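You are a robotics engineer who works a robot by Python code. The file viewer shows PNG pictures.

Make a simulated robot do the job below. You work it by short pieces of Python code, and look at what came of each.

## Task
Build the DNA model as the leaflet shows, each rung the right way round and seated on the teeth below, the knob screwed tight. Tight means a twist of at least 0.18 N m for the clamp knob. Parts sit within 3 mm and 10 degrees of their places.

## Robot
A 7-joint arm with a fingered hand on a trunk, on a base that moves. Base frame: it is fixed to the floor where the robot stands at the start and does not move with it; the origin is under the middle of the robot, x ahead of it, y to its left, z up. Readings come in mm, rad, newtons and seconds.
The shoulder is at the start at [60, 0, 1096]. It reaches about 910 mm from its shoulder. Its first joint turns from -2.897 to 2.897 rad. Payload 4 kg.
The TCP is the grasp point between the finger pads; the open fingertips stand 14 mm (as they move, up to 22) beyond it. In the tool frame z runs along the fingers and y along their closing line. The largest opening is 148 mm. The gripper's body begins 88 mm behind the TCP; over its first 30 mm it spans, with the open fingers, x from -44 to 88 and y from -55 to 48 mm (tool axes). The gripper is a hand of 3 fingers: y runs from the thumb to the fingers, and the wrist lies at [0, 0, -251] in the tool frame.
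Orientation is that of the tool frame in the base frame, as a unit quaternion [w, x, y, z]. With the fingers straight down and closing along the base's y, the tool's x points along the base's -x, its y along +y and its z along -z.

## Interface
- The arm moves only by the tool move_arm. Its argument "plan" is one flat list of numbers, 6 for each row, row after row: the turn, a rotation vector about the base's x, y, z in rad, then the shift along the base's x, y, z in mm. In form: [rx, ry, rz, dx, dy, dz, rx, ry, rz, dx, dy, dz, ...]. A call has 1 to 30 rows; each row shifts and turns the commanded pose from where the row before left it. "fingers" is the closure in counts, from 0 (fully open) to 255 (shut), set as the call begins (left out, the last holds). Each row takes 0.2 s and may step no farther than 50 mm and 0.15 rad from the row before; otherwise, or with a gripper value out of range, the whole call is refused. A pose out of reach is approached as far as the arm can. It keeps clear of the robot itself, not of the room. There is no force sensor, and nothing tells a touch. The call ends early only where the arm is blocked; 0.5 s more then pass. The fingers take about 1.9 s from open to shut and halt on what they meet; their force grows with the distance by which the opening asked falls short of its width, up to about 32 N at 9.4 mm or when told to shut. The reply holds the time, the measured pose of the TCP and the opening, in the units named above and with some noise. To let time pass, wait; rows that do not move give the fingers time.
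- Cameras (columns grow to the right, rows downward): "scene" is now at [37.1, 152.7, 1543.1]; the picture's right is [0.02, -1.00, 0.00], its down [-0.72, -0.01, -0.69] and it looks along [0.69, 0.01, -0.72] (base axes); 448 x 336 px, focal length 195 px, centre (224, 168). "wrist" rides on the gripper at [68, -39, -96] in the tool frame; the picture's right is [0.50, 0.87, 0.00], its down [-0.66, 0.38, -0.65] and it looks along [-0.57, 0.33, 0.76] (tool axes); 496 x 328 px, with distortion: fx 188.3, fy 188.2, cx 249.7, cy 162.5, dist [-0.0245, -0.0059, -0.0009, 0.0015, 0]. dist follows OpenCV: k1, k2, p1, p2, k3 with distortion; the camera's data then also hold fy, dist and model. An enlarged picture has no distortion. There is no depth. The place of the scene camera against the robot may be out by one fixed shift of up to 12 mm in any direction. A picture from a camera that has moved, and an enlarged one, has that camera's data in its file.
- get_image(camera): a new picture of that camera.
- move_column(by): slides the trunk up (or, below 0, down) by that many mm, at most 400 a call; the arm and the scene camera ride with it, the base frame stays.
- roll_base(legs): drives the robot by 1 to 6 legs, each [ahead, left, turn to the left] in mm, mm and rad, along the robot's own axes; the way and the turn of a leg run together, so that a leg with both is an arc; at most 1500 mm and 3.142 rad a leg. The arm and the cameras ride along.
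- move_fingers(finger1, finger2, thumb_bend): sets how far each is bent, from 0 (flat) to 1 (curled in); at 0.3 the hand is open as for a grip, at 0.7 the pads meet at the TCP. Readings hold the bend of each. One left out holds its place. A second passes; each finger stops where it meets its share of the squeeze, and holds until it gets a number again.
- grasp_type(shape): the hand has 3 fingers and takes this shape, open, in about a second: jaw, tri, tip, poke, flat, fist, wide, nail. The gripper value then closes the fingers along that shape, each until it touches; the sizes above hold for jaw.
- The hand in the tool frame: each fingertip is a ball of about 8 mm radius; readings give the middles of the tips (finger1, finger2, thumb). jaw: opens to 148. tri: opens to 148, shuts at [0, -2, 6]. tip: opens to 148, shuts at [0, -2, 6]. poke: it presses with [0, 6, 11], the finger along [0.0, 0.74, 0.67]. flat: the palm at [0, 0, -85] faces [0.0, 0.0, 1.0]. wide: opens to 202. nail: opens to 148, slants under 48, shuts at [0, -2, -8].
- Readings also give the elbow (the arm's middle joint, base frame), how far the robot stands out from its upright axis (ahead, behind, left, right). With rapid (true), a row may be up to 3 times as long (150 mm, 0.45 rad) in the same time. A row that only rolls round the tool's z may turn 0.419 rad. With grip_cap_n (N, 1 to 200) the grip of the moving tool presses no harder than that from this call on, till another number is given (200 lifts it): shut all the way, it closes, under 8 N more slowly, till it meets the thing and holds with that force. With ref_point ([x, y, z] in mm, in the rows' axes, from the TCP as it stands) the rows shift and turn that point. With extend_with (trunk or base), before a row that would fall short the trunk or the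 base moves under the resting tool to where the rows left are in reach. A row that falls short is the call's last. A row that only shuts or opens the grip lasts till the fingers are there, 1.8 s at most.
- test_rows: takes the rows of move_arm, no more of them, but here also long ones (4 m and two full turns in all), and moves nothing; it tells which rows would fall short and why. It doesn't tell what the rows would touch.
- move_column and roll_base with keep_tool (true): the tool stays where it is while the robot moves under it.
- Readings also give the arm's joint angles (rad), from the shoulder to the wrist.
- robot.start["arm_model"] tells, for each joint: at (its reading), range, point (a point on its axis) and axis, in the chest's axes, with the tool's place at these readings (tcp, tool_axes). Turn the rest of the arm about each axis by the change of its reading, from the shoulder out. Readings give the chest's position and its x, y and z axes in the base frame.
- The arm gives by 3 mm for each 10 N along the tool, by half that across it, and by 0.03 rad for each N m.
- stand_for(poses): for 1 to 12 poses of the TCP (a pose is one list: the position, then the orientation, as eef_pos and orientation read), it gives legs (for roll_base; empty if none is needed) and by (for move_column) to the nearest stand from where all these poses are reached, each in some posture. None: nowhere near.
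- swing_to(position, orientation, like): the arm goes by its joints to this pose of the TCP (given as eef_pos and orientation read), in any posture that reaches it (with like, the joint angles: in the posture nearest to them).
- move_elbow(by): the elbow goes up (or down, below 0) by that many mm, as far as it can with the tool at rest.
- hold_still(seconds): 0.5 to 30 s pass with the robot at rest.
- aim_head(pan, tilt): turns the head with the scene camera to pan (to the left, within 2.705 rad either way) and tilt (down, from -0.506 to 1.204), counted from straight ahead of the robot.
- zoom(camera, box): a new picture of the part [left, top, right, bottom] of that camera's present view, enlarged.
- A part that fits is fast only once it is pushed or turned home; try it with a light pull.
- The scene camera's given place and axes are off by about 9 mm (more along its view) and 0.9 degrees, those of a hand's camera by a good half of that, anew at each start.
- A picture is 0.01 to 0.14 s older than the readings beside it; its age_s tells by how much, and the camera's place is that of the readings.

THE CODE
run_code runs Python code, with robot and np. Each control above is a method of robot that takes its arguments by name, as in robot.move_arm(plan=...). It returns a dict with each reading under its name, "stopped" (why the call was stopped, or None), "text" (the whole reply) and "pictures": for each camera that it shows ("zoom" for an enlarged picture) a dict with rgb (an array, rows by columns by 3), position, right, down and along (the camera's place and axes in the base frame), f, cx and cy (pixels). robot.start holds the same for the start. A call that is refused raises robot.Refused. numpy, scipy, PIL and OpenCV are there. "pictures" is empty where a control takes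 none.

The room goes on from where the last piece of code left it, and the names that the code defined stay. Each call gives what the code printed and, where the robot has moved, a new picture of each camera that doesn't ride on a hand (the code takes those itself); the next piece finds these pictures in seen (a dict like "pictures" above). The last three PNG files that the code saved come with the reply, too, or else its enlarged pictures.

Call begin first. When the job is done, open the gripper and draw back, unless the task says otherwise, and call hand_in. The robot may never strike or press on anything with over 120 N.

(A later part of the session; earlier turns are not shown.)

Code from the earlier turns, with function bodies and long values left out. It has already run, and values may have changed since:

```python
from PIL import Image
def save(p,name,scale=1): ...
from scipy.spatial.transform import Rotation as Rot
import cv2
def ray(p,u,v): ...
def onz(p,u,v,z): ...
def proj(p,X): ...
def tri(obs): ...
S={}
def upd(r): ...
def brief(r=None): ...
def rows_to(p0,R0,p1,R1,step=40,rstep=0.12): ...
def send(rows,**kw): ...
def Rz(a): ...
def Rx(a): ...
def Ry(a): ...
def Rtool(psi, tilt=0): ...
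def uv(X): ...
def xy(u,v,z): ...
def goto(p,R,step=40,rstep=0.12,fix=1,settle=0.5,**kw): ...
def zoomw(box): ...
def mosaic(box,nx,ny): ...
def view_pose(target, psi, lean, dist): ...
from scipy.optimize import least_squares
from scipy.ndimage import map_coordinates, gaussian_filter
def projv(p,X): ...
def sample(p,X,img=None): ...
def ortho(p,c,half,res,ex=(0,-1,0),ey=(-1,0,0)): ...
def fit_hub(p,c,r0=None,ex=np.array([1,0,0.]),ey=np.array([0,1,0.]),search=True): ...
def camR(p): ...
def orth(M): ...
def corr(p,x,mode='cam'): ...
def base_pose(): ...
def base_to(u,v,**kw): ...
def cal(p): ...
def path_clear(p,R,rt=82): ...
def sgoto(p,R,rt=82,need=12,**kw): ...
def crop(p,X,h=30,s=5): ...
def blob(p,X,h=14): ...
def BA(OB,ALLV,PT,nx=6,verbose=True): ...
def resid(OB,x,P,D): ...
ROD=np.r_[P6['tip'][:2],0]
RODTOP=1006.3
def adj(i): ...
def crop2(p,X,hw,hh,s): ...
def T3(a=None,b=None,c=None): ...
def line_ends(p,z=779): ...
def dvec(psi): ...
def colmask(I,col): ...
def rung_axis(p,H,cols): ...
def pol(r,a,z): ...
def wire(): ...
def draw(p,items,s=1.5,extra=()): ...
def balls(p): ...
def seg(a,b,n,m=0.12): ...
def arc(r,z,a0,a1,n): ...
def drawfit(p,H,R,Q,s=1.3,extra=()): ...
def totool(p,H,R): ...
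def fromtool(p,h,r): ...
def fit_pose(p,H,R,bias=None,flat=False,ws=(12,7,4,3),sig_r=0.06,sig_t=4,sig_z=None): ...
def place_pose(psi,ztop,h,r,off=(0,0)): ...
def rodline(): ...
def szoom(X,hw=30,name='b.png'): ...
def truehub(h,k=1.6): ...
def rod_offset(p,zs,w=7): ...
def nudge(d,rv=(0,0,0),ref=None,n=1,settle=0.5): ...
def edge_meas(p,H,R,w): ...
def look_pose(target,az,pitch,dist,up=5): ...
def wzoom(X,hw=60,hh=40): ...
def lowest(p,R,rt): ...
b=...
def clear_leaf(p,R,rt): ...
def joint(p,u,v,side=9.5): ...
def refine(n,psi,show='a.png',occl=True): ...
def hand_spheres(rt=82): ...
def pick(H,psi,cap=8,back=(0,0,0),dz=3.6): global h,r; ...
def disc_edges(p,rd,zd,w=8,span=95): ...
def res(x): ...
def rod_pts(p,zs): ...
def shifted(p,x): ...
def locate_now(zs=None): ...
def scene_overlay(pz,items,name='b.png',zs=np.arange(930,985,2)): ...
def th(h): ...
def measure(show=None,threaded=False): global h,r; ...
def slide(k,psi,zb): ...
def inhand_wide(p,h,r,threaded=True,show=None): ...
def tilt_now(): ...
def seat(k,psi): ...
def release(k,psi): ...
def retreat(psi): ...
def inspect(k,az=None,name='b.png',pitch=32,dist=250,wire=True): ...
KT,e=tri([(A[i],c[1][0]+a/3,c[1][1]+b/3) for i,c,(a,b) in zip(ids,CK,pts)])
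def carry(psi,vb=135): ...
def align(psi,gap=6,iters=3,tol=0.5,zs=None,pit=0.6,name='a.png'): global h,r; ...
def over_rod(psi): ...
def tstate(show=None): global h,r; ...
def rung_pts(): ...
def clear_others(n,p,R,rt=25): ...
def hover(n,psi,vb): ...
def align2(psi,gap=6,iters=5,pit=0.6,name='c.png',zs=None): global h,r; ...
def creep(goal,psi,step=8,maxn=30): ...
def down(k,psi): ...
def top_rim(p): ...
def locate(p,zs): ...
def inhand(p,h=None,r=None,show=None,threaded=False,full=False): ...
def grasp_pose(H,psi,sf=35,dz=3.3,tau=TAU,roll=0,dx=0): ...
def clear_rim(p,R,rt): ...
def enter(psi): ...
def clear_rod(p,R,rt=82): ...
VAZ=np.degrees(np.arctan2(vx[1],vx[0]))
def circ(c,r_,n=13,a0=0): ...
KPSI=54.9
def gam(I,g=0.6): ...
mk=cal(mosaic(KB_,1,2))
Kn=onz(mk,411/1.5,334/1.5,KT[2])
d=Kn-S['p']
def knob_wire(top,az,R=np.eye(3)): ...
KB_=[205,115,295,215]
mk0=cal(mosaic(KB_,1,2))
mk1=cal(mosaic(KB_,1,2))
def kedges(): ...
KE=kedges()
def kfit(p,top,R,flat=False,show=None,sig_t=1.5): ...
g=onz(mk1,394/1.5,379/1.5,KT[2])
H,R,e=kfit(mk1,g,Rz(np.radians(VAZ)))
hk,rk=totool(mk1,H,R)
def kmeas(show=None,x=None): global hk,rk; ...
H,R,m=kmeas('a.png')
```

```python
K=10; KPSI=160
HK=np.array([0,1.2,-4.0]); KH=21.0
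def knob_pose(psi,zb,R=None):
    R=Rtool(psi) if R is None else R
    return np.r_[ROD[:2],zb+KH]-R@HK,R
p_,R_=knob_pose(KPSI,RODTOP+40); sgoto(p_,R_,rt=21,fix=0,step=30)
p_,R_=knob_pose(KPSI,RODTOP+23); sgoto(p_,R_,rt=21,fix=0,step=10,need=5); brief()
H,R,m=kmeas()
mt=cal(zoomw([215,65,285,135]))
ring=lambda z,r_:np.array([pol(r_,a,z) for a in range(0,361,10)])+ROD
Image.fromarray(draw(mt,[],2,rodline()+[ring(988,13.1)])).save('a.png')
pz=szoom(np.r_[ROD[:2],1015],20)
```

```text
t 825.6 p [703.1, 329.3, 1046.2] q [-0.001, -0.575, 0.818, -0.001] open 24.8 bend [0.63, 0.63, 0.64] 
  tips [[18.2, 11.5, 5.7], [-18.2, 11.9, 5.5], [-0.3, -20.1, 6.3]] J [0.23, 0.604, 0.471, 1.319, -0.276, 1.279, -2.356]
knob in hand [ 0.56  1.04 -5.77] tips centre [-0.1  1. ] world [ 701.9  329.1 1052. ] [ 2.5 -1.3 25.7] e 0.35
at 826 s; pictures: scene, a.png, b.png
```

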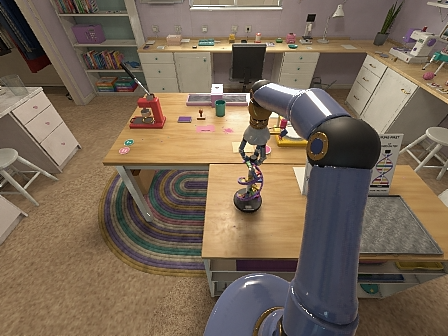

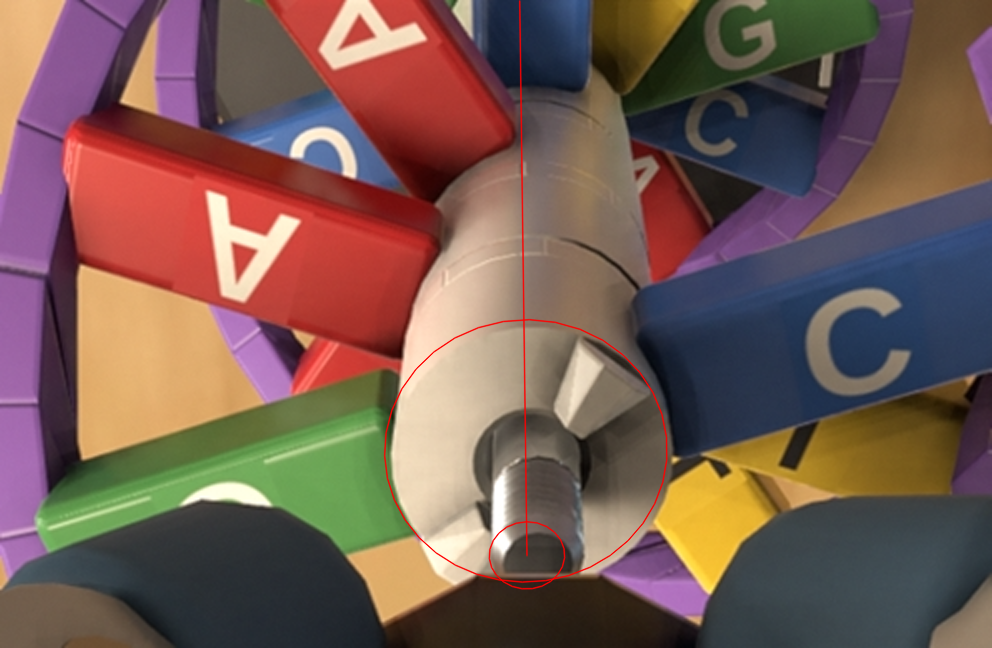

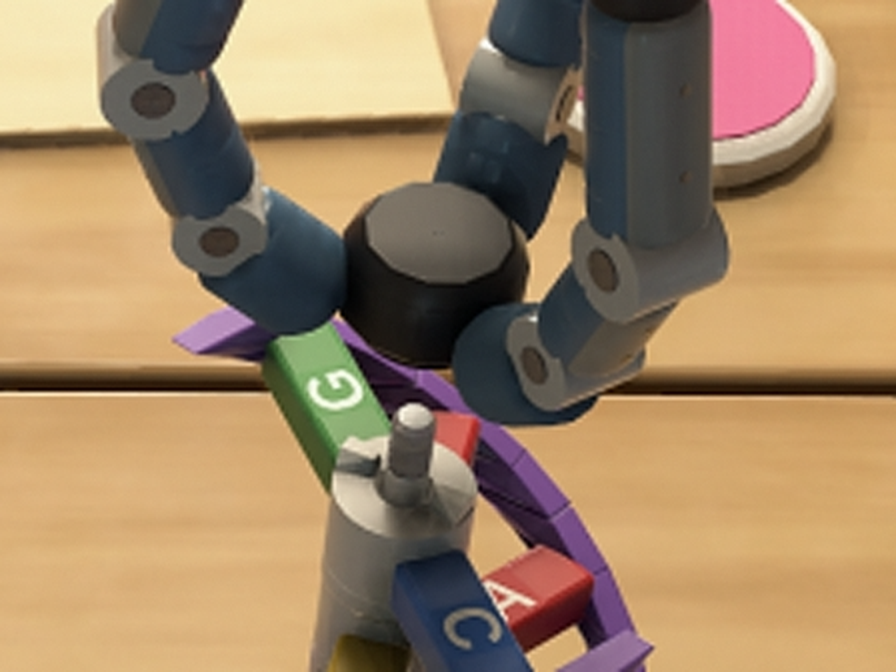

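```python
Rp=onz(mt,535/2,562/2,RODTOP); Hk=S['p']+S['R']@HK; d=Rp-Hk; print(Rp,d)
nudge([0.8*d[0],0.5*d[1],-8],n=2); nudge([0,0,1034-S['p'][2]],n=4); print(S['p'])
SB=None
def sview():
    global SB
    if SB is None:
        p=robot.get_image(camera='scene')['pictures']['scene']; u,v=proj(p,np.r_[ROD[:2],1005]); SB=[float(u-12),float(v-10),float(u+12),float(v+8)]
    return robot.zoom(camera='scene',box=SB)['pictures']['zoom']['rgb']
ims=[]; zc=S['p'][2]
for i in range(6):
    if i: nudge([0,0,-2],n=2); zc-=2
    print('cmd %.1f'%zc,S['p'],end=' '); H,R,m=kmeas(); ims.append(sview())
    if S['p'][2]-zc>2.6: break
while len(ims)<6: ims.append(ims[0]*0)
Image.fromarray(gam(np.vstack([np.hstack(ims[:3]),np.hstack(ims[3:])]),0.8)).save('a.png')
```

```text
[ 701.853  329.369 1006.3  ] [ -0.12   -0.348 -43.899]
[ 705.3  327.7 1033.8]
cmd 1033.8 [ 705.3  327.7 1033.8] knob in hand [ 1.45  0.07 -7.5 ] tips centre [-0.1  1. ] world [ 704.7  326.4 1041.3] [ 4.1 -0.8 27.1] e 0.59
cmd 1031.8 [ 705.8  328.9 1032.6] knob in hand [ 1.9  -0.21 -8.26] tips centre [-0.1  1. ] world [ 705.4  327.1 1040.9] [ 5.1  0.1 27. ] e 0.38
cmd 1029.8 [ 704.4  327.  1031.6] knob in hand [ 2.   -0.27 -8.43] tips centre [-0.1  1. ] world [ 704.   325.1 1040. ] [ 5.3  0.2 27.3] e 0.44
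cmd 1027.8 [ 704.4  329.  1031.2] knob in hand [ 2.04 -0.28 -8.5 ] tips centre [-0.1  1. ] world [ 704.   327.  1039.7] [ 5.4  0.3 27.7] e 0.47
at 832 s; pictures: scene, a.png
```

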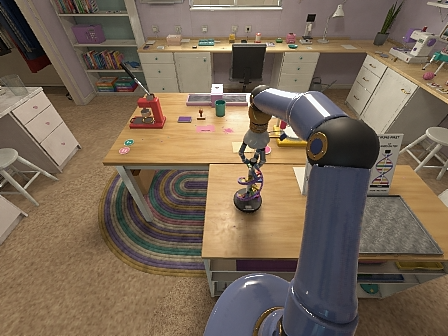

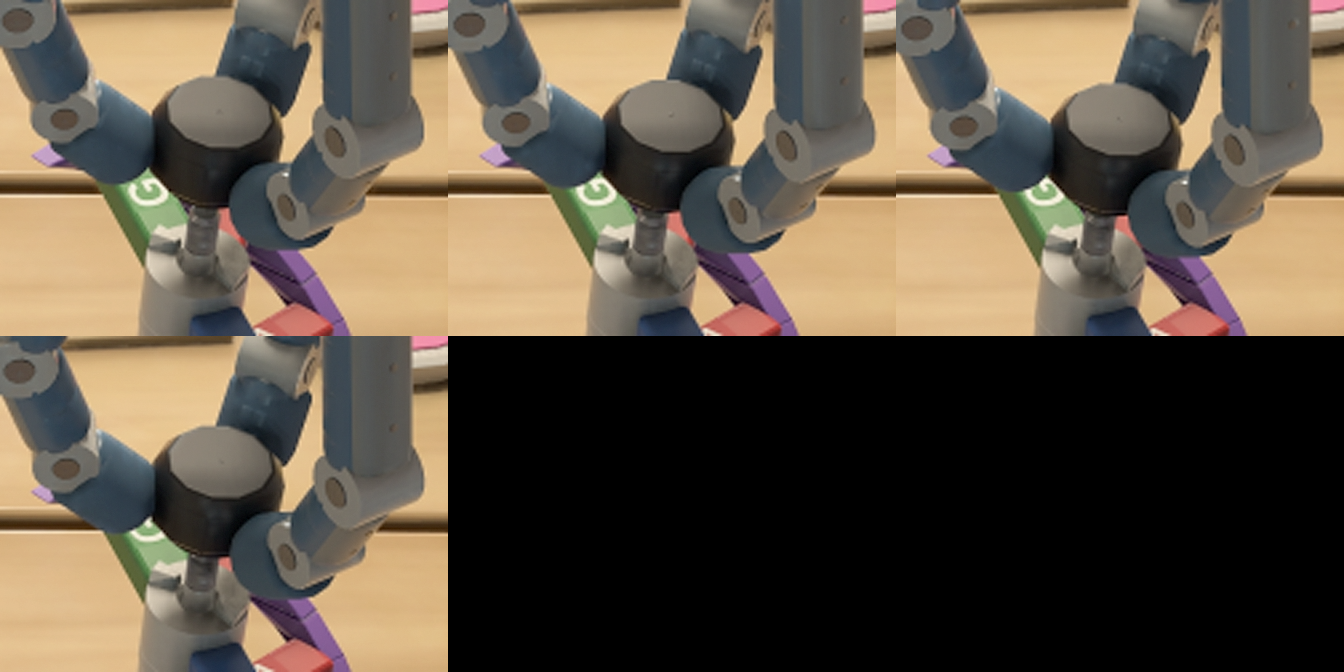

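```python
brief()
mt=cal(zoomw([190,75,310,195]))
Image.fromarray(gam(draw(mt,[(np.r_[ROD[:2],988],Rz(np.radians(28.7)))],2,rodline()+knob_wire(S['p']+S['R']@HK,25.7)),0.7)).save('a.png')
pz=szoom(np.r_[ROD[:2],1015],20)
```

```text
t 831.9 p [704.4, 329.0, 1031.2] q [-0.001, -0.575, 0.818, -0.001] open 24.8 bend [0.63, 0.63, 0.64] 
  tips [[18.2, 11.5, 5.7], [-18.2, 11.9, 5.5], [-0.3, -20.1, 6.3]] J [0.234, 0.616, 0.468, 1.349, -0.281, 1.239, -2.353]
at 832 s; pictures: a.png, b.png
```

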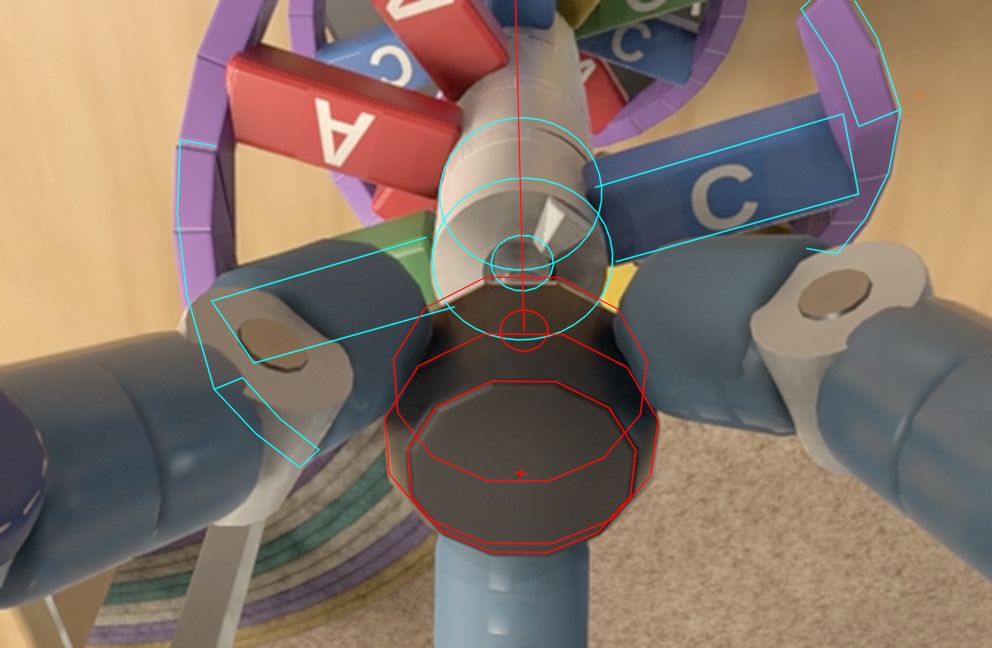

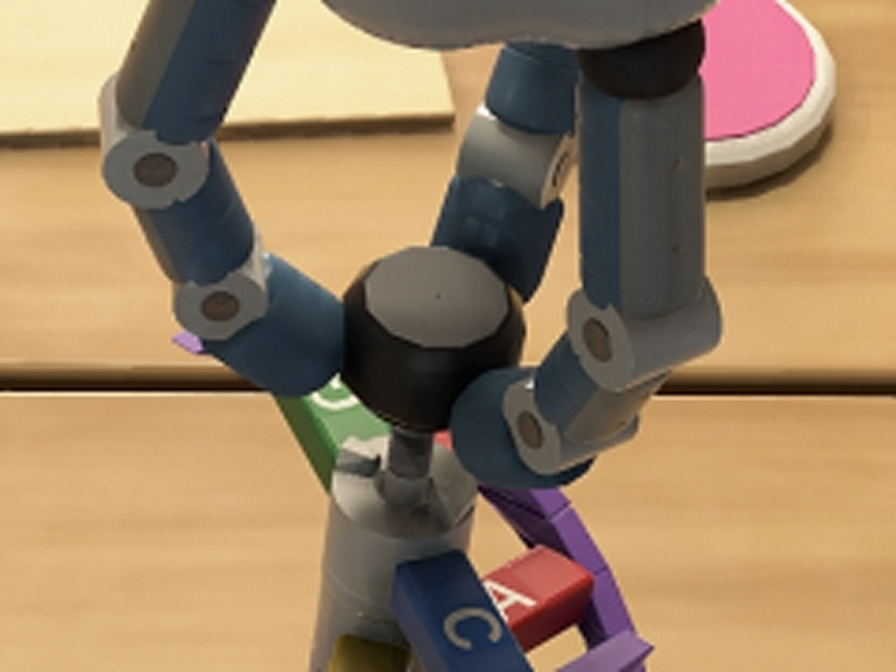

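```python
p=robot.get_image(camera='scene')['pictures']['scene']; u,v=proj(p,np.r_[ROD[:2],1015]); SB=[float(u-20),float(v-15),float(u+20),float(v+15)]
def sshot(): return robot.zoom(camera='scene',box=SB)['pictures']['zoom']['rgb']
s0=sshot(); TPL=s0[118:178,178:260].astype(np.float32).mean(2); TFI=s0[128:178,84:136].astype(np.float32).mean(2)
def match(s,T,o):
    C=cv2.matchTemplate(cv2.resize(s.astype(np.float32).mean(2),None,fx=4,fy=4,interpolation=cv2.INTER_CUBIC),cv2.resize(T,None,fx=4,fy=4,interpolation=cv2.INTER_CUBIC),cv2.TM_CCOEFF_NORMED); _,mx,_,l=cv2.minMaxLoc(C)
    return np.array(l)/4-o,mx
def kscene():
    s=sshot(); d,mx=match(s,TPL,np.array([178,118])); f,mf=match(s,TFI,np.array([84,128]))
    x,y=438+2*d[0],296+2*d[1]; z=RODTOP+(415-y)/4.06; lat=(x-(414+(415-y)*0.145))/5.7
    print('knob top z %.1f (bottom %.1f) right %.1f  finger dz %.1f (%.2f %.2f) eef'%(z,z-21,lat,-2*f[1]/4.06,mx,mf),S['p']); return z,lat,s
kscene(); nudge(xy(0,1.3,-5),n=3); ims=[]; zs=[]
for i in range(6):
    z,lat,s=kscene(); ims.append(s); zs.append(z)
    if i and zs[-2]-z<0.5: break
    if i<5: nudge(xy(0,0.5*lat if abs(lat)>0.5 and z-21>RODTOP else 0,-2),n=2)
while len(ims)<6: ims.append(ims[0]*0)
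Image.fromarray(gam(np.vstack([np.hstack(ims[:3]),np.hstack(ims[3:])]),0.8)).save('a.png')
```

```text
knob top z 1035.6 (bottom 1014.6) right 1.2  finger dz -0.0 (1.00 1.00) eef [ 704.4  329.  1031.2]
knob top z 1029.8 (bottom 1008.8) right -0.7  finger dz -5.5 (0.99 0.91) eef [ 703.7  329.5 1024.8]
knob top z 1029.1 (bottom 1008.1) right -1.0  finger dz -6.0 (0.99 0.88) eef [ 704.3  330.4 1023.1]
knob top z 1024.8 (bottom 1003.8) right -0.1  finger dz 17.5 (0.99 0.68) eef [ 703.4  330.  1019.2]
knob top z 1022.8 (bottom 1001.8) right -0.0  finger dz -12.9 (1.00 0.74) eef [ 703.6  329.2 1018.7]
knob top z 1021.3 (bottom 1000.3) right -0.1  finger dz -14.4 (0.99 0.81) eef [ 704.5  329.  1016.9]
knob top z 1020.1 (bottom 999.1) right -0.1  finger dz -15.6 (0.99 0.86) eef [ 703.7  328.8 1015.8]
at 840 s; pictures: scene, a.png
```

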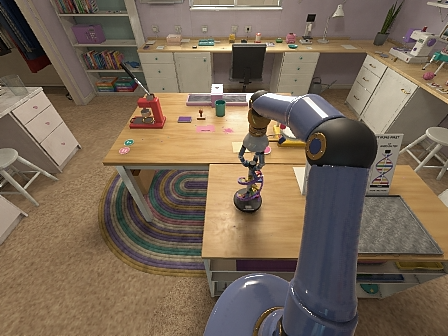

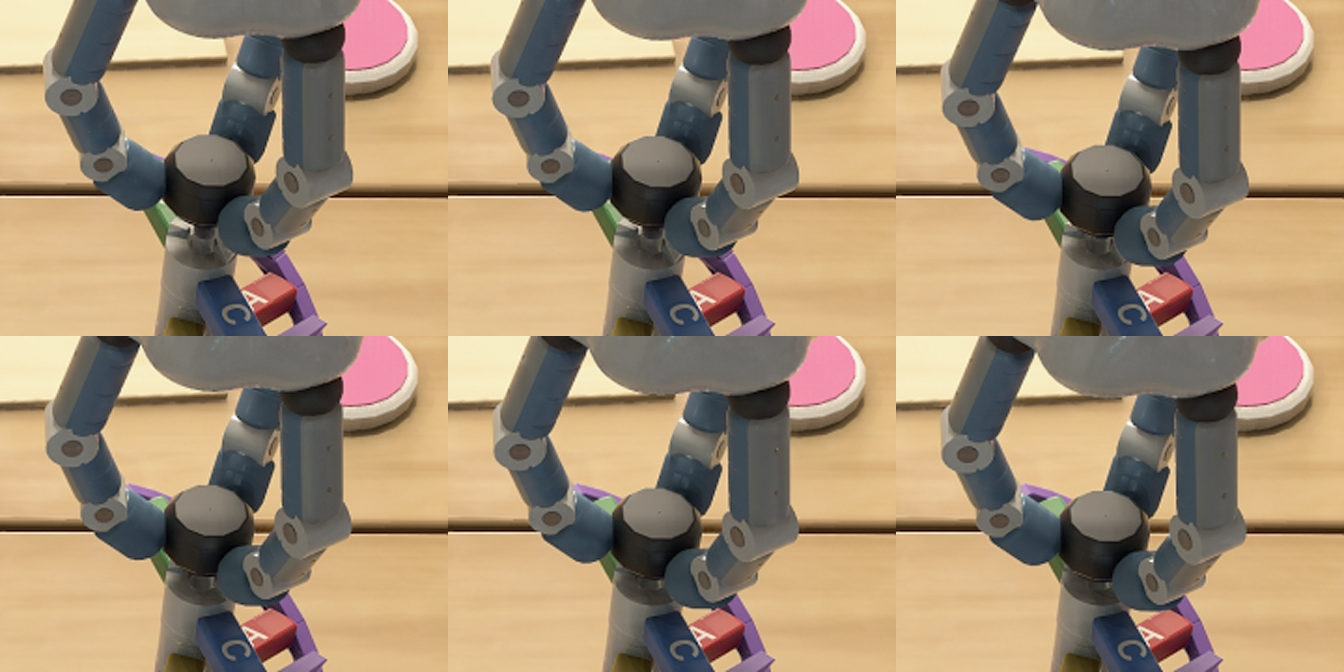

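```python
ims=[]; zs=[1020.1]
for i in range(4):
    nudge([0,0,-1.5],n=2); z,lat,s=kscene(); ims.append(s); zs.append(z); print('   ',S['r']['fingertips'])
    if zs[-2]-z<0.35: break
mt=cal(zoomw([200,95,300,205]))
Image.fromarray(gam(draw(mt,[(np.r_[ROD[:2],988],Rz(np.radians(28.7)))],2,knob_wire(S['p']+S['R']@HK,25.7)),0.7)).save('a.png')
save(dict(rgb=gam(ims[-1],0.8)),'b.png',2)
```

```text
knob top z 1017.4 (bottom 996.4) right 0.4  finger dz -18.2 (0.99 0.92) eef [ 704.8  328.2 1012.7]
    [[18.3, 10.9, 6.1], [-18.1, 10.5, 6.5], [-0.3, -20.1, 6.3]]
knob top z 1017.4 (bottom 996.4) right 0.4  finger dz -19.2 (0.99 0.92) eef [ 702.9  327.1 1012.1]
    [[18.3, 10.9, 6.1], [-18.0, 11.5, 4.7], [-0.3, -20.1, 6.3]]
at 842 s; pictures: scene, a.png, b.png
```

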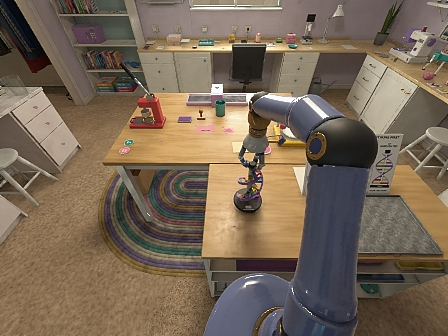

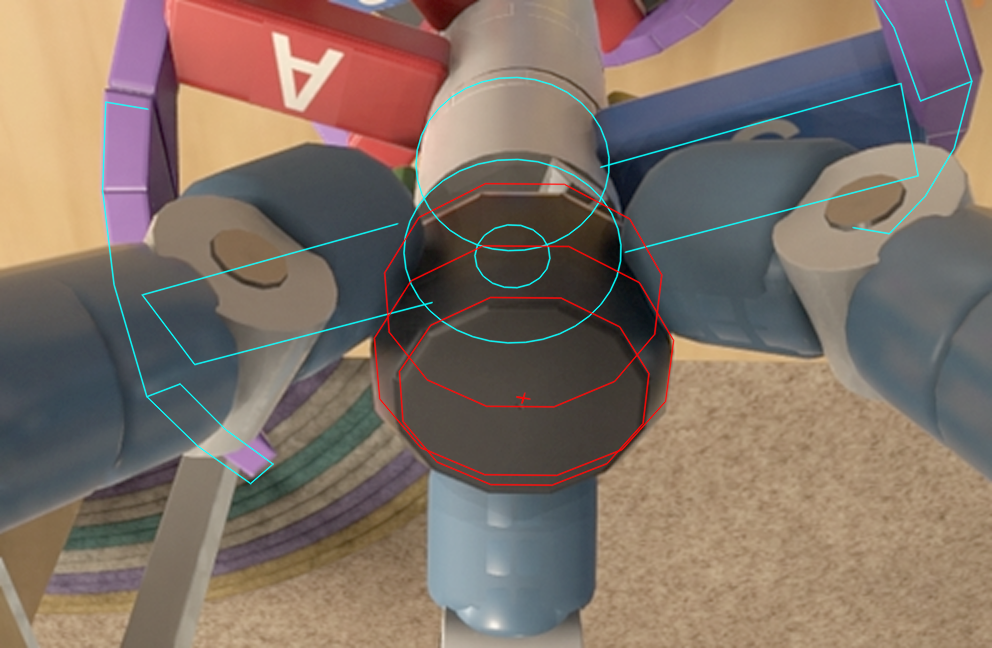

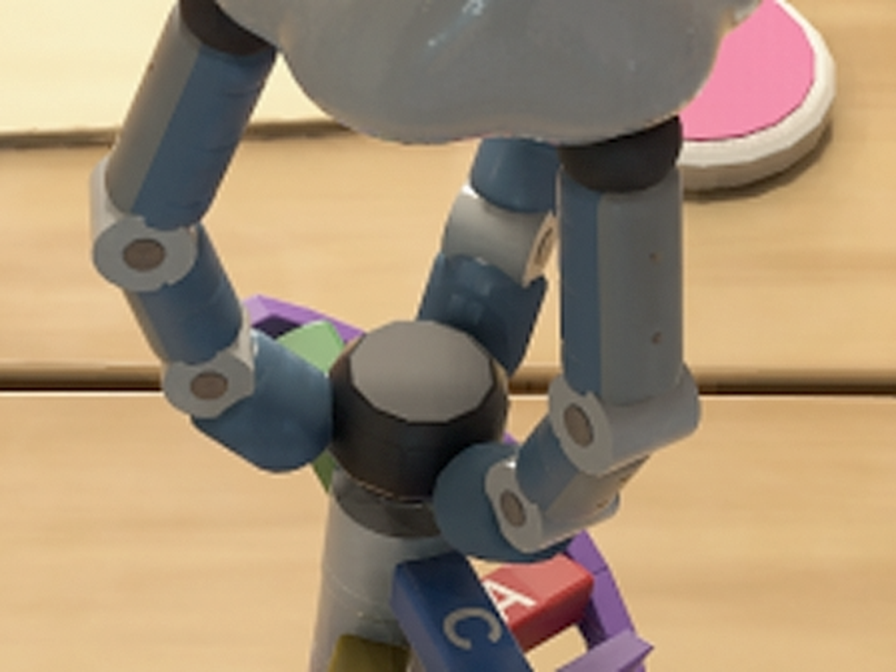

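```python
p=robot.get_image(camera='scene')['pictures']['scene']; u,v=proj(p,np.r_[ROD[:2],790]); LB=[float(u-20),float(v-12),float(u+20),float(v+18)]
def lshot(): return robot.zoom(camera='scene',box=LB)['pictures']['zoom']
L0=lshot(); q=projv(L0,np.r_[ROD[:2],779]+xy(-48,0,0)); print(q)
g=L0['rgb'].astype(np.float32).min(2); sub=(g[int(q[1])-35:int(q[1])+45,int(q[0])-60:int(q[0])+60]>150); yy,xx=np.nonzero(sub); lc=np.array([xx.mean()+int(q[0])-60,yy.mean()+int(q[1])-35]).astype(int); print(lc)
LO=lc-[45,22]; LT=L0['rgb'][LO[1]:LO[1]+44,LO[0]:LO[0]+90].astype(np.float32).mean(2)
def stand_turn():
    d,mx=match(lshot()['rgb'],LT,LO); return d[0]/2.3/50*57.3,d[1],mx
RK0=Rtool(54.9).T@Rz(np.radians(VAZ))
def kangle(show=None):
    m=cal(mosaic(KB_,1,2)); I=gaussian_filter(np.log(m['rgb'].mean(2)+8),0.8); best=None
    T=np.array(S['r']['fingertips'])
    # centre: search over the ray offsets, angle: 12-fold polygon on the top face
    gy,gx=np.gradient(I); Pl=np.array([e[0] for e in KE if e[3]==0]); Tl=np.array([e[1] for e in KE if e[3]==0])
    for a in np.arange(-15,15,1.5):
        Rw=m['tR']@RK0@Rz(np.radians(a)); P=Pl@Rw.T; Tt=Tl@Rw.T; base=m['tp']+m['tR']@(HK+[0,0,-0.5])
        q=projv(m,base+P); t=projv(m,base+P+0.5*Tt)-q; t/=np.linalg.norm(t,axis=1)[:,None]; n=np.c_[-t[:,1],t[:,0]]
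        du,dv=np.meshgrid(np.arange(-24,25,1.0),np.arange(-24,25,1.0)); sc=0
        for qi,ni,ti in zip(q,n,t):
            x=np.clip(np.round(qi[0]+du).astype(int),0,I.shape[1]-1); y=np.clip(np.round(qi[1]+dv).astype(int),0,I.shape[0]-1); g1=gx[y,x]; g2=gy[y,x]
            sc=sc+np.minimum(np.maximum(np.abs(g1*ni[0]+g2*ni[1])-2*np.abs(g1*ti[0]+g2*ti[1]),0),0.05)
        j=np.unravel_index(sc.argmax(),sc.shape)
        if best is None or sc[j]>best[0]: best=(sc[j],a,du[j],dv[j])
    return best,m
print(stand_turn()); b,m=kangle(); print(b)
TURN=0
def turn(deg,pitch=1.5):
    global TURN
    a=np.radians(deg); n=int(np.ceil(abs(a)/0.12)); ref=S['R']@np.r_[HK[:2],0]
    r_=send([[0,0,-a/n,0,0,-pitch*deg/360/n]]*n,ref_point=[float(x) for x in ref]); upd(robot.hold_still(seconds=0.5)); TURN+=deg; return r_
ims=[]
for i in range(6):
    r_=turn(20); st=stand_turn(); b,m=kangle(); ims.append(cv2.resize(gam(m['rgb']),(380,420)))
    print(TURN,'J7',S['r']['joint angles'][6],'stand %.1f %.1f %.2f'%st,'knob',np.round(b,2),S['p'],S['r']['fingertips'])
    if r_.get('stopped') or (abs(st[0])>1 and st[2]>0.8) or abs(b[1])>5: break
while len(ims)<6: ims.append(ims[0]*0)
Image.fromarray(np.vstack([np.hstack(ims[:3]),np.hstack(ims[3:])])).save('a.png'); save(dict(rgb=gam(sshot(),0.8)),'b.png',2); save(lshot(),'c.png')
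```

```text
[230.011 244.981]
code96:4: RuntimeWarning: Mean of empty slice.
  g=L0['rgb'].astype(np.float32).min(2); sub=(g[int(q[1])-35:int(q[1])+45,int(q[0])-60:int(q[0])+60]>150); yy,xx=np.nonzero(sub); lc=np.array([xx.mean()+int(q[0])-60,yy.mean()+int(q[1])-35]).astype(int); print(lc)
numpy/_core/_methods.py:144: RuntimeWarning: invalid value encountered in scalar divide
  ret = ret.dtype.type(ret / rcount)
code96:4: RuntimeWarning: invalid value encountered in cast
  g=L0['rgb'].astype(np.float32).min(2); sub=(g[int(q[1])-35:int(q[1])+45,int(q[0])-60:int(q[0])+60]>150); yy,xx=np.nonzero(sub); lc=np.array([xx.mean()+int(q[0])-60,yy.mean()+int(q[1])-35]).astype(int); print(lc)
[-9223372036854775808 -9223372036854775808]
code96:5: RuntimeWarning: overflow encountered in scalar add
  LO=lc-[45,22]; LT=L0['rgb'][LO[1]:LO[1]+44,LO[0]:LO[0]+90].astype(np.float32).mean(2)
Traceback (most recent call last):
  File "code96", line 24, in <module>
    print(stand_turn()); b,m=kangle(); print(b)
          ~~~~~~~~~~^^
  File "code96", line 7, in stand_turn
    d,mx=match(lshot()['rgb'],LT,LO); return d[0]/2.3/50*57.3,d[1],mx
         ~~~~~^^^^^^^^^^^^^^^^^^^^^^
  File "code94", line 5, in match
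    C=cv2.matchTemplate(cv2.resize(s.astype(np.float32).mean(2),None,fx=4,fy=4,interpolation=cv2.INTER_CUBIC),cv2.resize(T,None,fx=4,fy=4,interpolation=cv2.INTER_CUBIC),cv2.TM_CCOEFF_NORMED); _,mx,_,l=cv2.minMaxLoc(C)
                                                                                                              ~~~~~~~~~~^^^^^^^^^^^^^^^^^^^^^^^^^^^^^^^^^^^^^^^^^^^^^^^^
cv2.error: OpenCV(4.12.0) /io/opencv/modules/imgproc/src/resize.cpp:4208: error: (-215:Assertion failed) !ssize.empty() in function 'resize'
at 842 s; pictures: 2077_zoom.png, 2078_zoom.png
```

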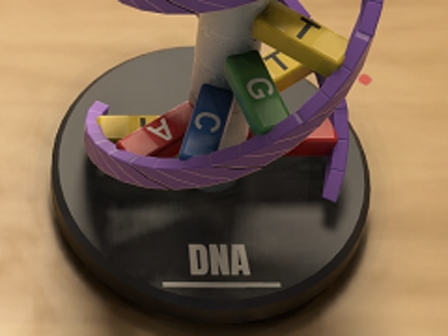

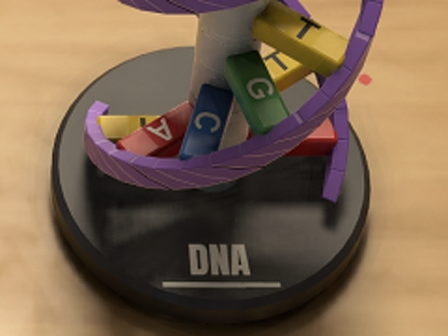

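```python
LO=np.array([155,238]); LT=L0['rgb'][238:294,155:288].astype(np.float32).mean(2)
print(stand_turn()); b,m=kangle(); print(b)
TURN=0
def turn(deg,pitch=1.5):
    global TURN
    a=np.radians(deg); n=int(np.ceil(abs(a)/0.12)); ref=S['R']@np.r_[HK[:2],0]
    r_=send([[0,0,-a/n,0,0,-pitch*deg/360/n]]*n,ref_point=[float(x) for x in ref]); upd(robot.hold_still(seconds=0.5)); TURN+=deg; return r_
def stroke(nsteps,deg=20,slip=5,a0=0):
    ims=[]; why='done'
    for i in range(nsteps):
        if S['r']['joint angles'][6]+np.radians(deg)>2.85: why='limit'; break
        r_=turn(deg); st=stand_turn(); b,m=kangle(); ims.append(cv2.resize(gam(m['rgb']),(380,420)))
        print(TURN,'J7',S['r']['joint angles'][6],'stand %.1f %.1f %.2f'%st,'knob',np.round(b,2),S['p'],S['r']['fingertips'])
        if r_.get('stopped'): why='stopped'; break
        if abs(st[0])>1 and st[2]>0.8: why='stand'; break
        if abs((b[1]-a0+15)%30-15)>slip: why='slip'; break
    ims=ims[-6:]
    while 0<len(ims)<6: ims.append(ims[0]*0)
    if ims: Image.fromarray(np.vstack([np.hstack(ims[:3]),np.hstack(ims[3:])])).save('a.png')
    Image.fromarray(np.hstack([gam(sshot(),0.8),lshot()['rgb']])).resize((1344,504)).save('b.png'); return why
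print(stroke(6))
```

```text
(np.float64(0.0), np.float64(0.0), 0.9996575117111206)
(np.float64(1.4083404181933117), np.float64(0.0), np.float64(-3.0), np.float64(6.0))
20 J7 -2.03 stand 0.0 0.0 1.00 knob [1.5 0.  1.  5. ] [ 703.2  327.  1012.1] [[19.0, 11.4, 6.2], [-18.0, 11.5, 4.7], [-0.3, -20.1, 6.3]]
40 J7 -1.71 stand 0.0 -0.2 0.99 knob [1.8 1.5 0.  2. ] [ 703.1  326.7 1012. ] [[19.0, 11.4, 6.2], [-18.0, 11.5, 4.7], [-0.3, -20.1, 6.3]]
60 J7 -1.395 stand 0.0 -0.2 0.99 knob [ 1.66  1.5  -2.    4.  ] [ 702.7  328.1 1011.1] [[18.6, 10.8, 5.3], [-19.3, 10.1, 4.8], [-0.3, -20.1, 6.3]]
80 J7 -1.073 stand 0.0 0.0 1.00 knob [ 1.7  0.  -4.   7. ] [ 702.3  328.3 1010.9] [[18.6, 10.8, 5.3], [-19.3, 10.1, 4.8], [-0.3, -20.1, 6.3]]
100 J7 -0.75 stand 0.1 0.0 0.99 knob [1.7 0.  1.  7. ] [ 702.1  327.9 1010.9] [[18.6, 10.8, 5.3], [-18.3, 11.3, 5.4], [-0.3, -20.1, 6.3]]
120 J7 -0.429 stand -0.1 0.0 1.00 knob [ 1.67  3.   -3.    5.  ] [ 702.4  329.  1011.4] [[18.6, 10.8, 5.3], [-19.1, 11.3, 5.3], [-0.3, -20.1, 6.3]]
done
at 851 s; pictures: scene, a.png, b.png
```

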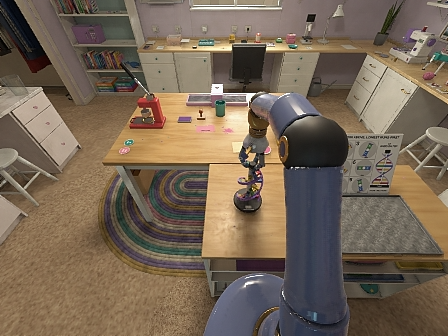

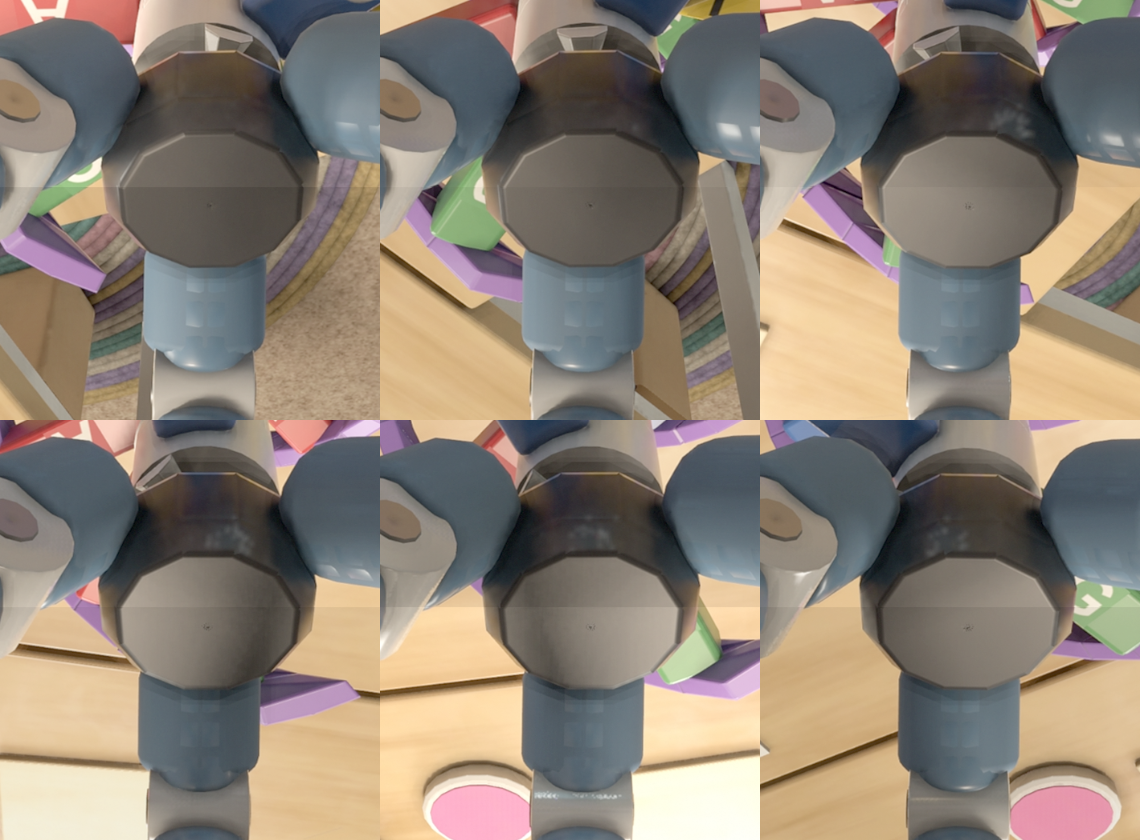

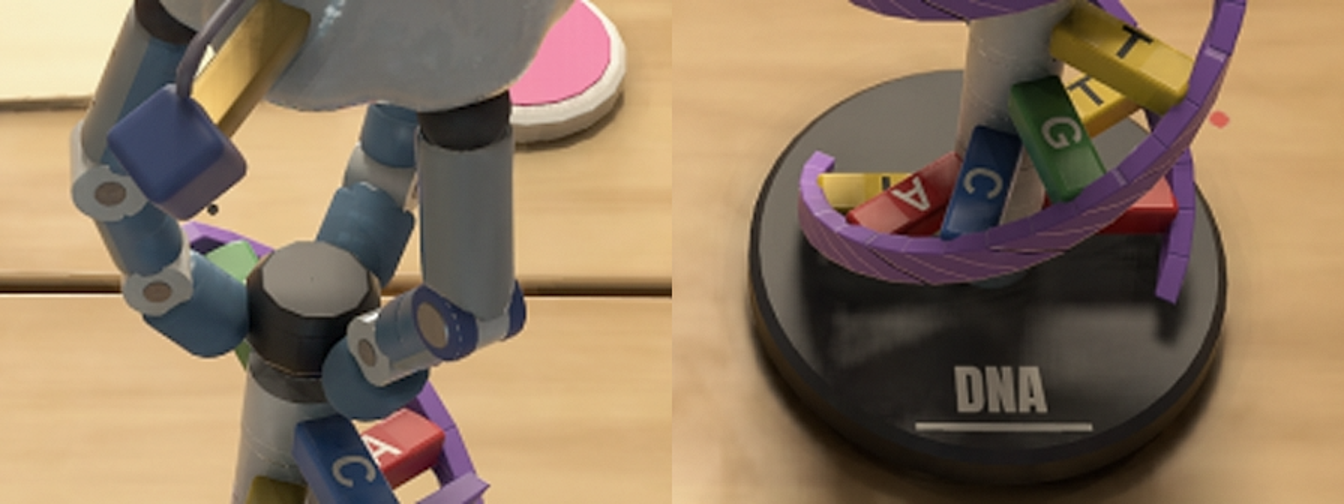

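```python
kscene(); print(stroke(6,a0=1)); kscene(); print(stroke(6,a0=1)); kscene(); brief()
```

```text
knob top z 1017.3 (bottom 996.3) right 0.3  finger dz -20.2 (0.87 0.93) eef [ 702.4  329.  1011.4]
140 J7 -0.113 stand 0.0 0.0 1.00 knob [1.8 0.  0.  2. ] [ 702.2  329.1 1011.6] [[18.6, 10.8, 5.3], [-19.2, 11.0, 5.2], [-0.3, -20.1, 6.3]]
160 J7 0.204 stand 0.0 0.0 1.00 knob [ 1.78  3.   -1.    4.  ] [ 702.4  329.6 1011.4] [[18.6, 10.8, 5.3], [-18.9, 11.0, 6.1], [-0.3, -20.1, 6.3]]
180 J7 0.524 stand 0.0 -0.2 0.99 knob [ 1.53  0.   -5.    6.  ] [ 702.9  329.8 1011.3] [[18.6, 10.8, 5.3], [-19.1, 11.4, 6.1], [-0.3, -20.1, 6.3]]
200 J7 0.846 stand 0.0 0.0 1.00 knob [1.34 1.5  0.   5.  ] [ 702.5  329.4 1011.1] [[18.6, 10.8, 5.3], [-18.3, 11.0, 5.7], [-0.3, -20.1, 6.3]]
220 J7 1.169 stand 0.0 0.0 1.00 knob [ 1.44  0.   -3.    8.  ] [ 703.1  330.2 1010.2] [[18.6, 10.8, 5.3], [-19.1, 11.2, 6.2], [-0.3, -20.1, 6.3]]
240 J7 1.487 stand 0.0 -0.2 0.99 knob [ 1.37  1.5  -2.    8.  ] [ 703.3  329.9 1012.5] [[18.6, 10.8, 5.3], [-19.1, 11.2, 6.2], [-0.3, -20.1, 6.3]]
done
knob top z 1023.9 (bottom 1002.9) right -9.2  finger dz 3.9 (0.74 0.73) eef [ 703.3  329.9 1012.5]
260 J7 1.805 stand 0.0 0.0 1.00 knob [ 1.22  0.   -2.    7.  ] [ 703.1  329.6 1012.4] [[18.2, 10.4, 7.3], [-19.1, 11.2, 6.2], [-0.3, -20.1, 6.3]]
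280 J7 2.126 stand -0.1 0.2 0.92 knob [1.26 3.   5.   6.  ] [ 703.5  329.9 1012.6] [[18.3, 11.7, 5.3], [-17.8, 10.9, 5.8], [0.0, -19.0, 6.8]]
300 J7 2.438 stand 0.0 0.0 0.76 knob [1.35 0.   4.   7.  ] [ 704.   330.7 1011.4] [[18.4, 10.8, 7.3], [-19.6, 10.9, 6.0], [0.0, -20.0, 5.8]]
320 J7 2.759 stand -9.6 0.0 0.39 knob [1.29 0.   4.   5.  ] [ 704.2  330.5 1011.2] [[18.3, 10.7, 6.3], [-18.0, 11.2, 6.2], [0.6, -19.1, 6.3]]
limit
knob top z 986.2 (bottom 965.2) right -53.3  finger dz -75.6 (0.68 0.66) eef [ 704.2  330.5 1011.2]
t 866.5 p [704.2, 330.5, 1011.2] q [0.003, 0.818, -0.575, 0.0] open 24.6 bend [0.63, 0.63, 0.64] 
  tips [[18.3, 10.7, 6.3], [-18.0, 11.2, 6.2], [0.6, -19.1, 6.3]] J [-0.499, 0.693, -0.696, 1.372, 0.443, 1.237, 2.759]
at 866 s; pictures: scene, a.png, b.png
```

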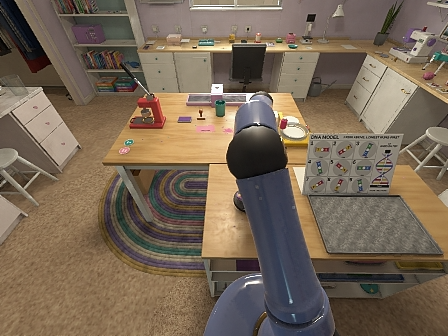

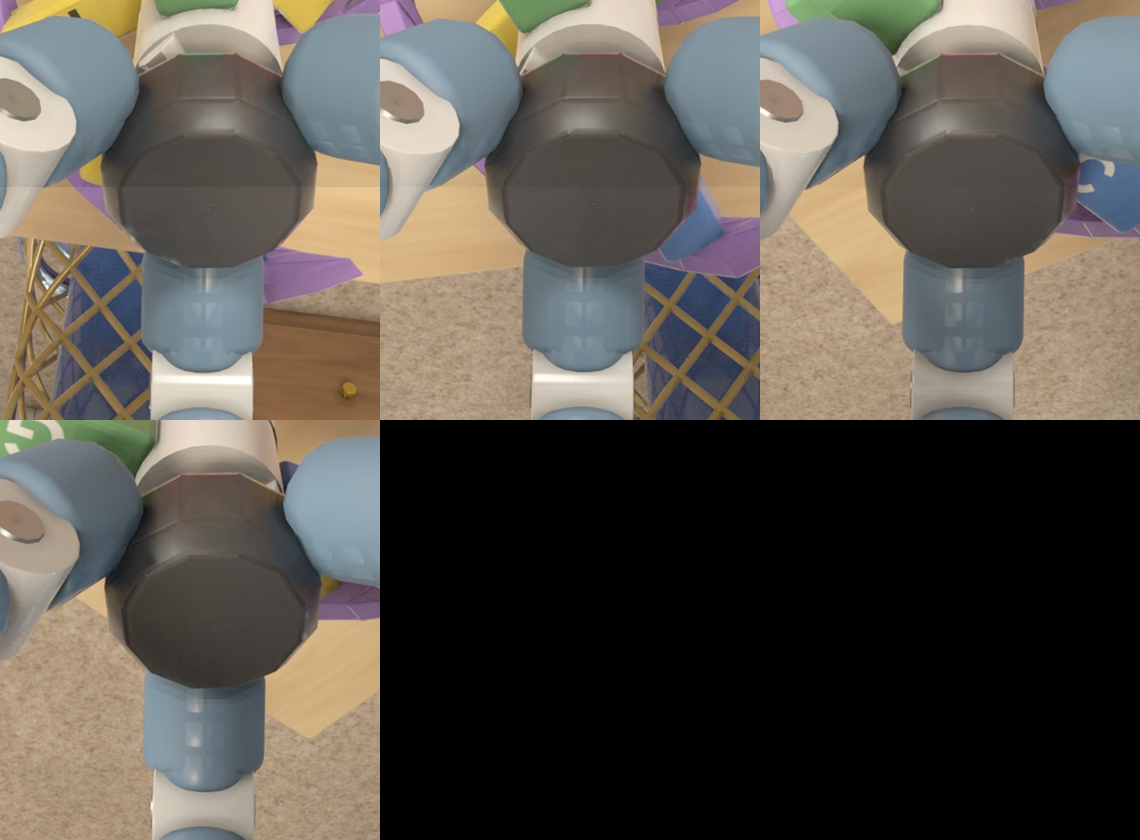

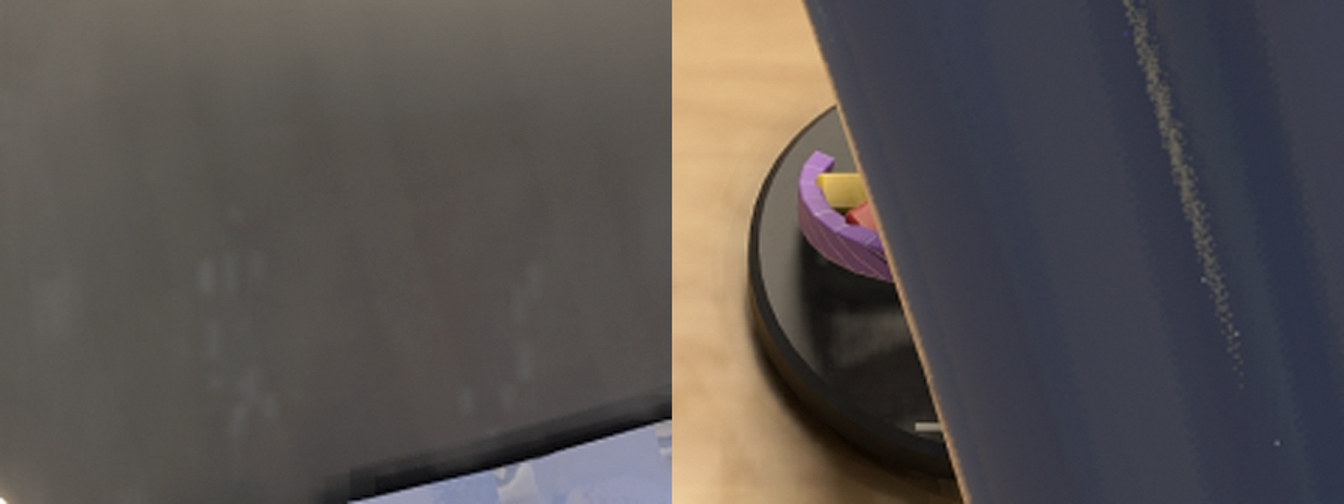

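```python
def gapshot():
    m=cal(zoomw([232,108,272,138])); return m
def gap_px(m):
    I=gaussian_filter(m['rgb'].astype(float).mean(2),1); c=I.shape[1]//2; pr=I[:,c-10:c+30].mean(1); g=np.gradient(pr); j=np.argsort(g)
    return pr,g
G=[gapshot()]
nudge([0,0,3.5],n=3); G.append(gapshot()); print(S['p'],S['r']['fingertips'])
nudge([0,0,-3.5],n=3); G.append(gapshot()); print(S['p'],S['r']['fingertips'])
Image.fromarray(gam(np.hstack([g['rgb'] for g in G]),0.8)).save('a.png'); print(G[0]['f'],G[0]['cx'],G[0]['cy'])
```

```text
[ 704.1  330.  1011.4] [[17.9, 12.1, 5.7], [-19.2, 11.9, 5.6], [0.6, -19.1, 6.3]]
[ 704.   328.8 1011.1] [[17.9, 12.1, 5.7], [-18.7, 11.1, 6.3], [0.6, -19.1, 6.3]]
2028.8 223.1 588.3
at 869 s; pictures: scene, a.png
```

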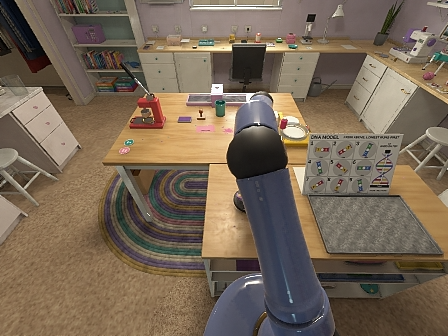

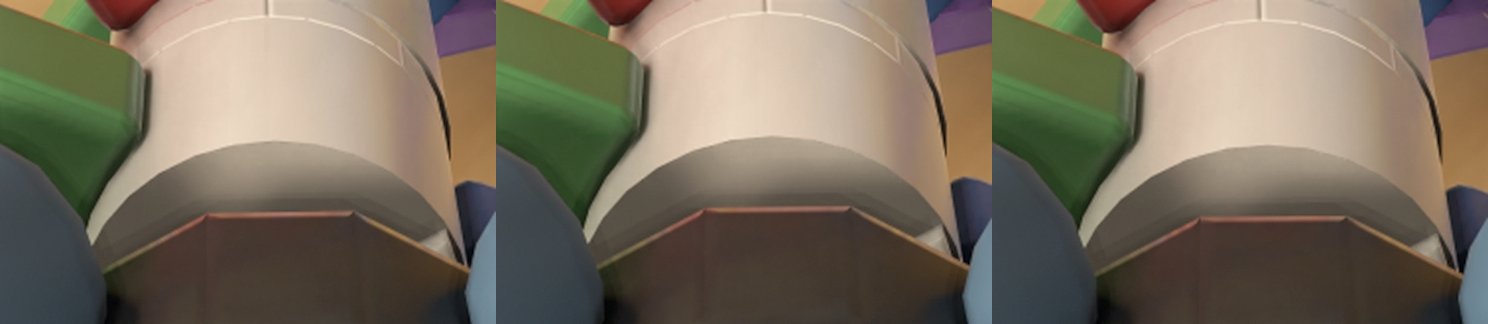

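```python
upd(robot.move_arm(plan=[0]*12,fingers=175)); upd(robot.hold_still(seconds=0.8)); brief(); g1=gapshot()
def rewind(J=-2.6):
    a=S['r']['joint angles'][6]-J; a*=1.05; n=int(np.ceil(a/0.25)); r_=send([[0,0,a/n,0,0,0]]*n); upd(robot.hold_still(seconds=0.6)); return r_
a=np.radians(300); n=22; r_=send([[0,0,a/n,0,0,0]]*n); upd(robot.hold_still(seconds=0.6)); brief(); print(S['r']['elbow'])
g2=gapshot()
mk=cal(mosaic(KB_,1,2)); Image.fromarray(gam(draw(mk,[],1.5,knob_wire(np.r_[ROD[:2],1017.4],0)+[ring(988,13.1)]+balls(mk)))).save('c.png')
Image.fromarray(gam(np.hstack([g1['rgb'],g2['rgb']]),0.8)).save('a.png')
z,lat,s=kscene(); save(dict(rgb=gam(s,0.8)),'b.png',2)
```

```text
t 871.4 p [704.6, 329.9, 1011.2] q [0.004, 0.819, -0.574, 0.0] open 44.3 bend [0.57, 0.57, 0.58] 
  tips [[27.5, 16.1, 5.8], [-27.2, 16.0, 6.0], [-0.2, -30.5, 7.2]] J [-0.496, 0.695, -0.695, 1.372, 0.445, 1.237, 2.758]
t 876.9 p [702.8, 330.5, 1011.6] q [-0.001, -0.424, 0.906, 0.002] open 44.3 bend [0.57, 0.57, 0.58] 
  tips [[27.5, 16.1, 5.8], [-27.2, 16.0, 6.0], [-0.2, -30.5, 7.2]] J [0.211, 0.628, 0.429, 1.377, -0.264, 1.194, -2.009]
[417.7, 207.3, 1347.3]
knob top z 1026.9 (bottom 1005.9) right -60.2  finger dz -1.6 (0.71 0.76) eef [ 702.8  330.5 1011.6]
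at 877 s; pictures: scene, c.png, a.png, b.png
```

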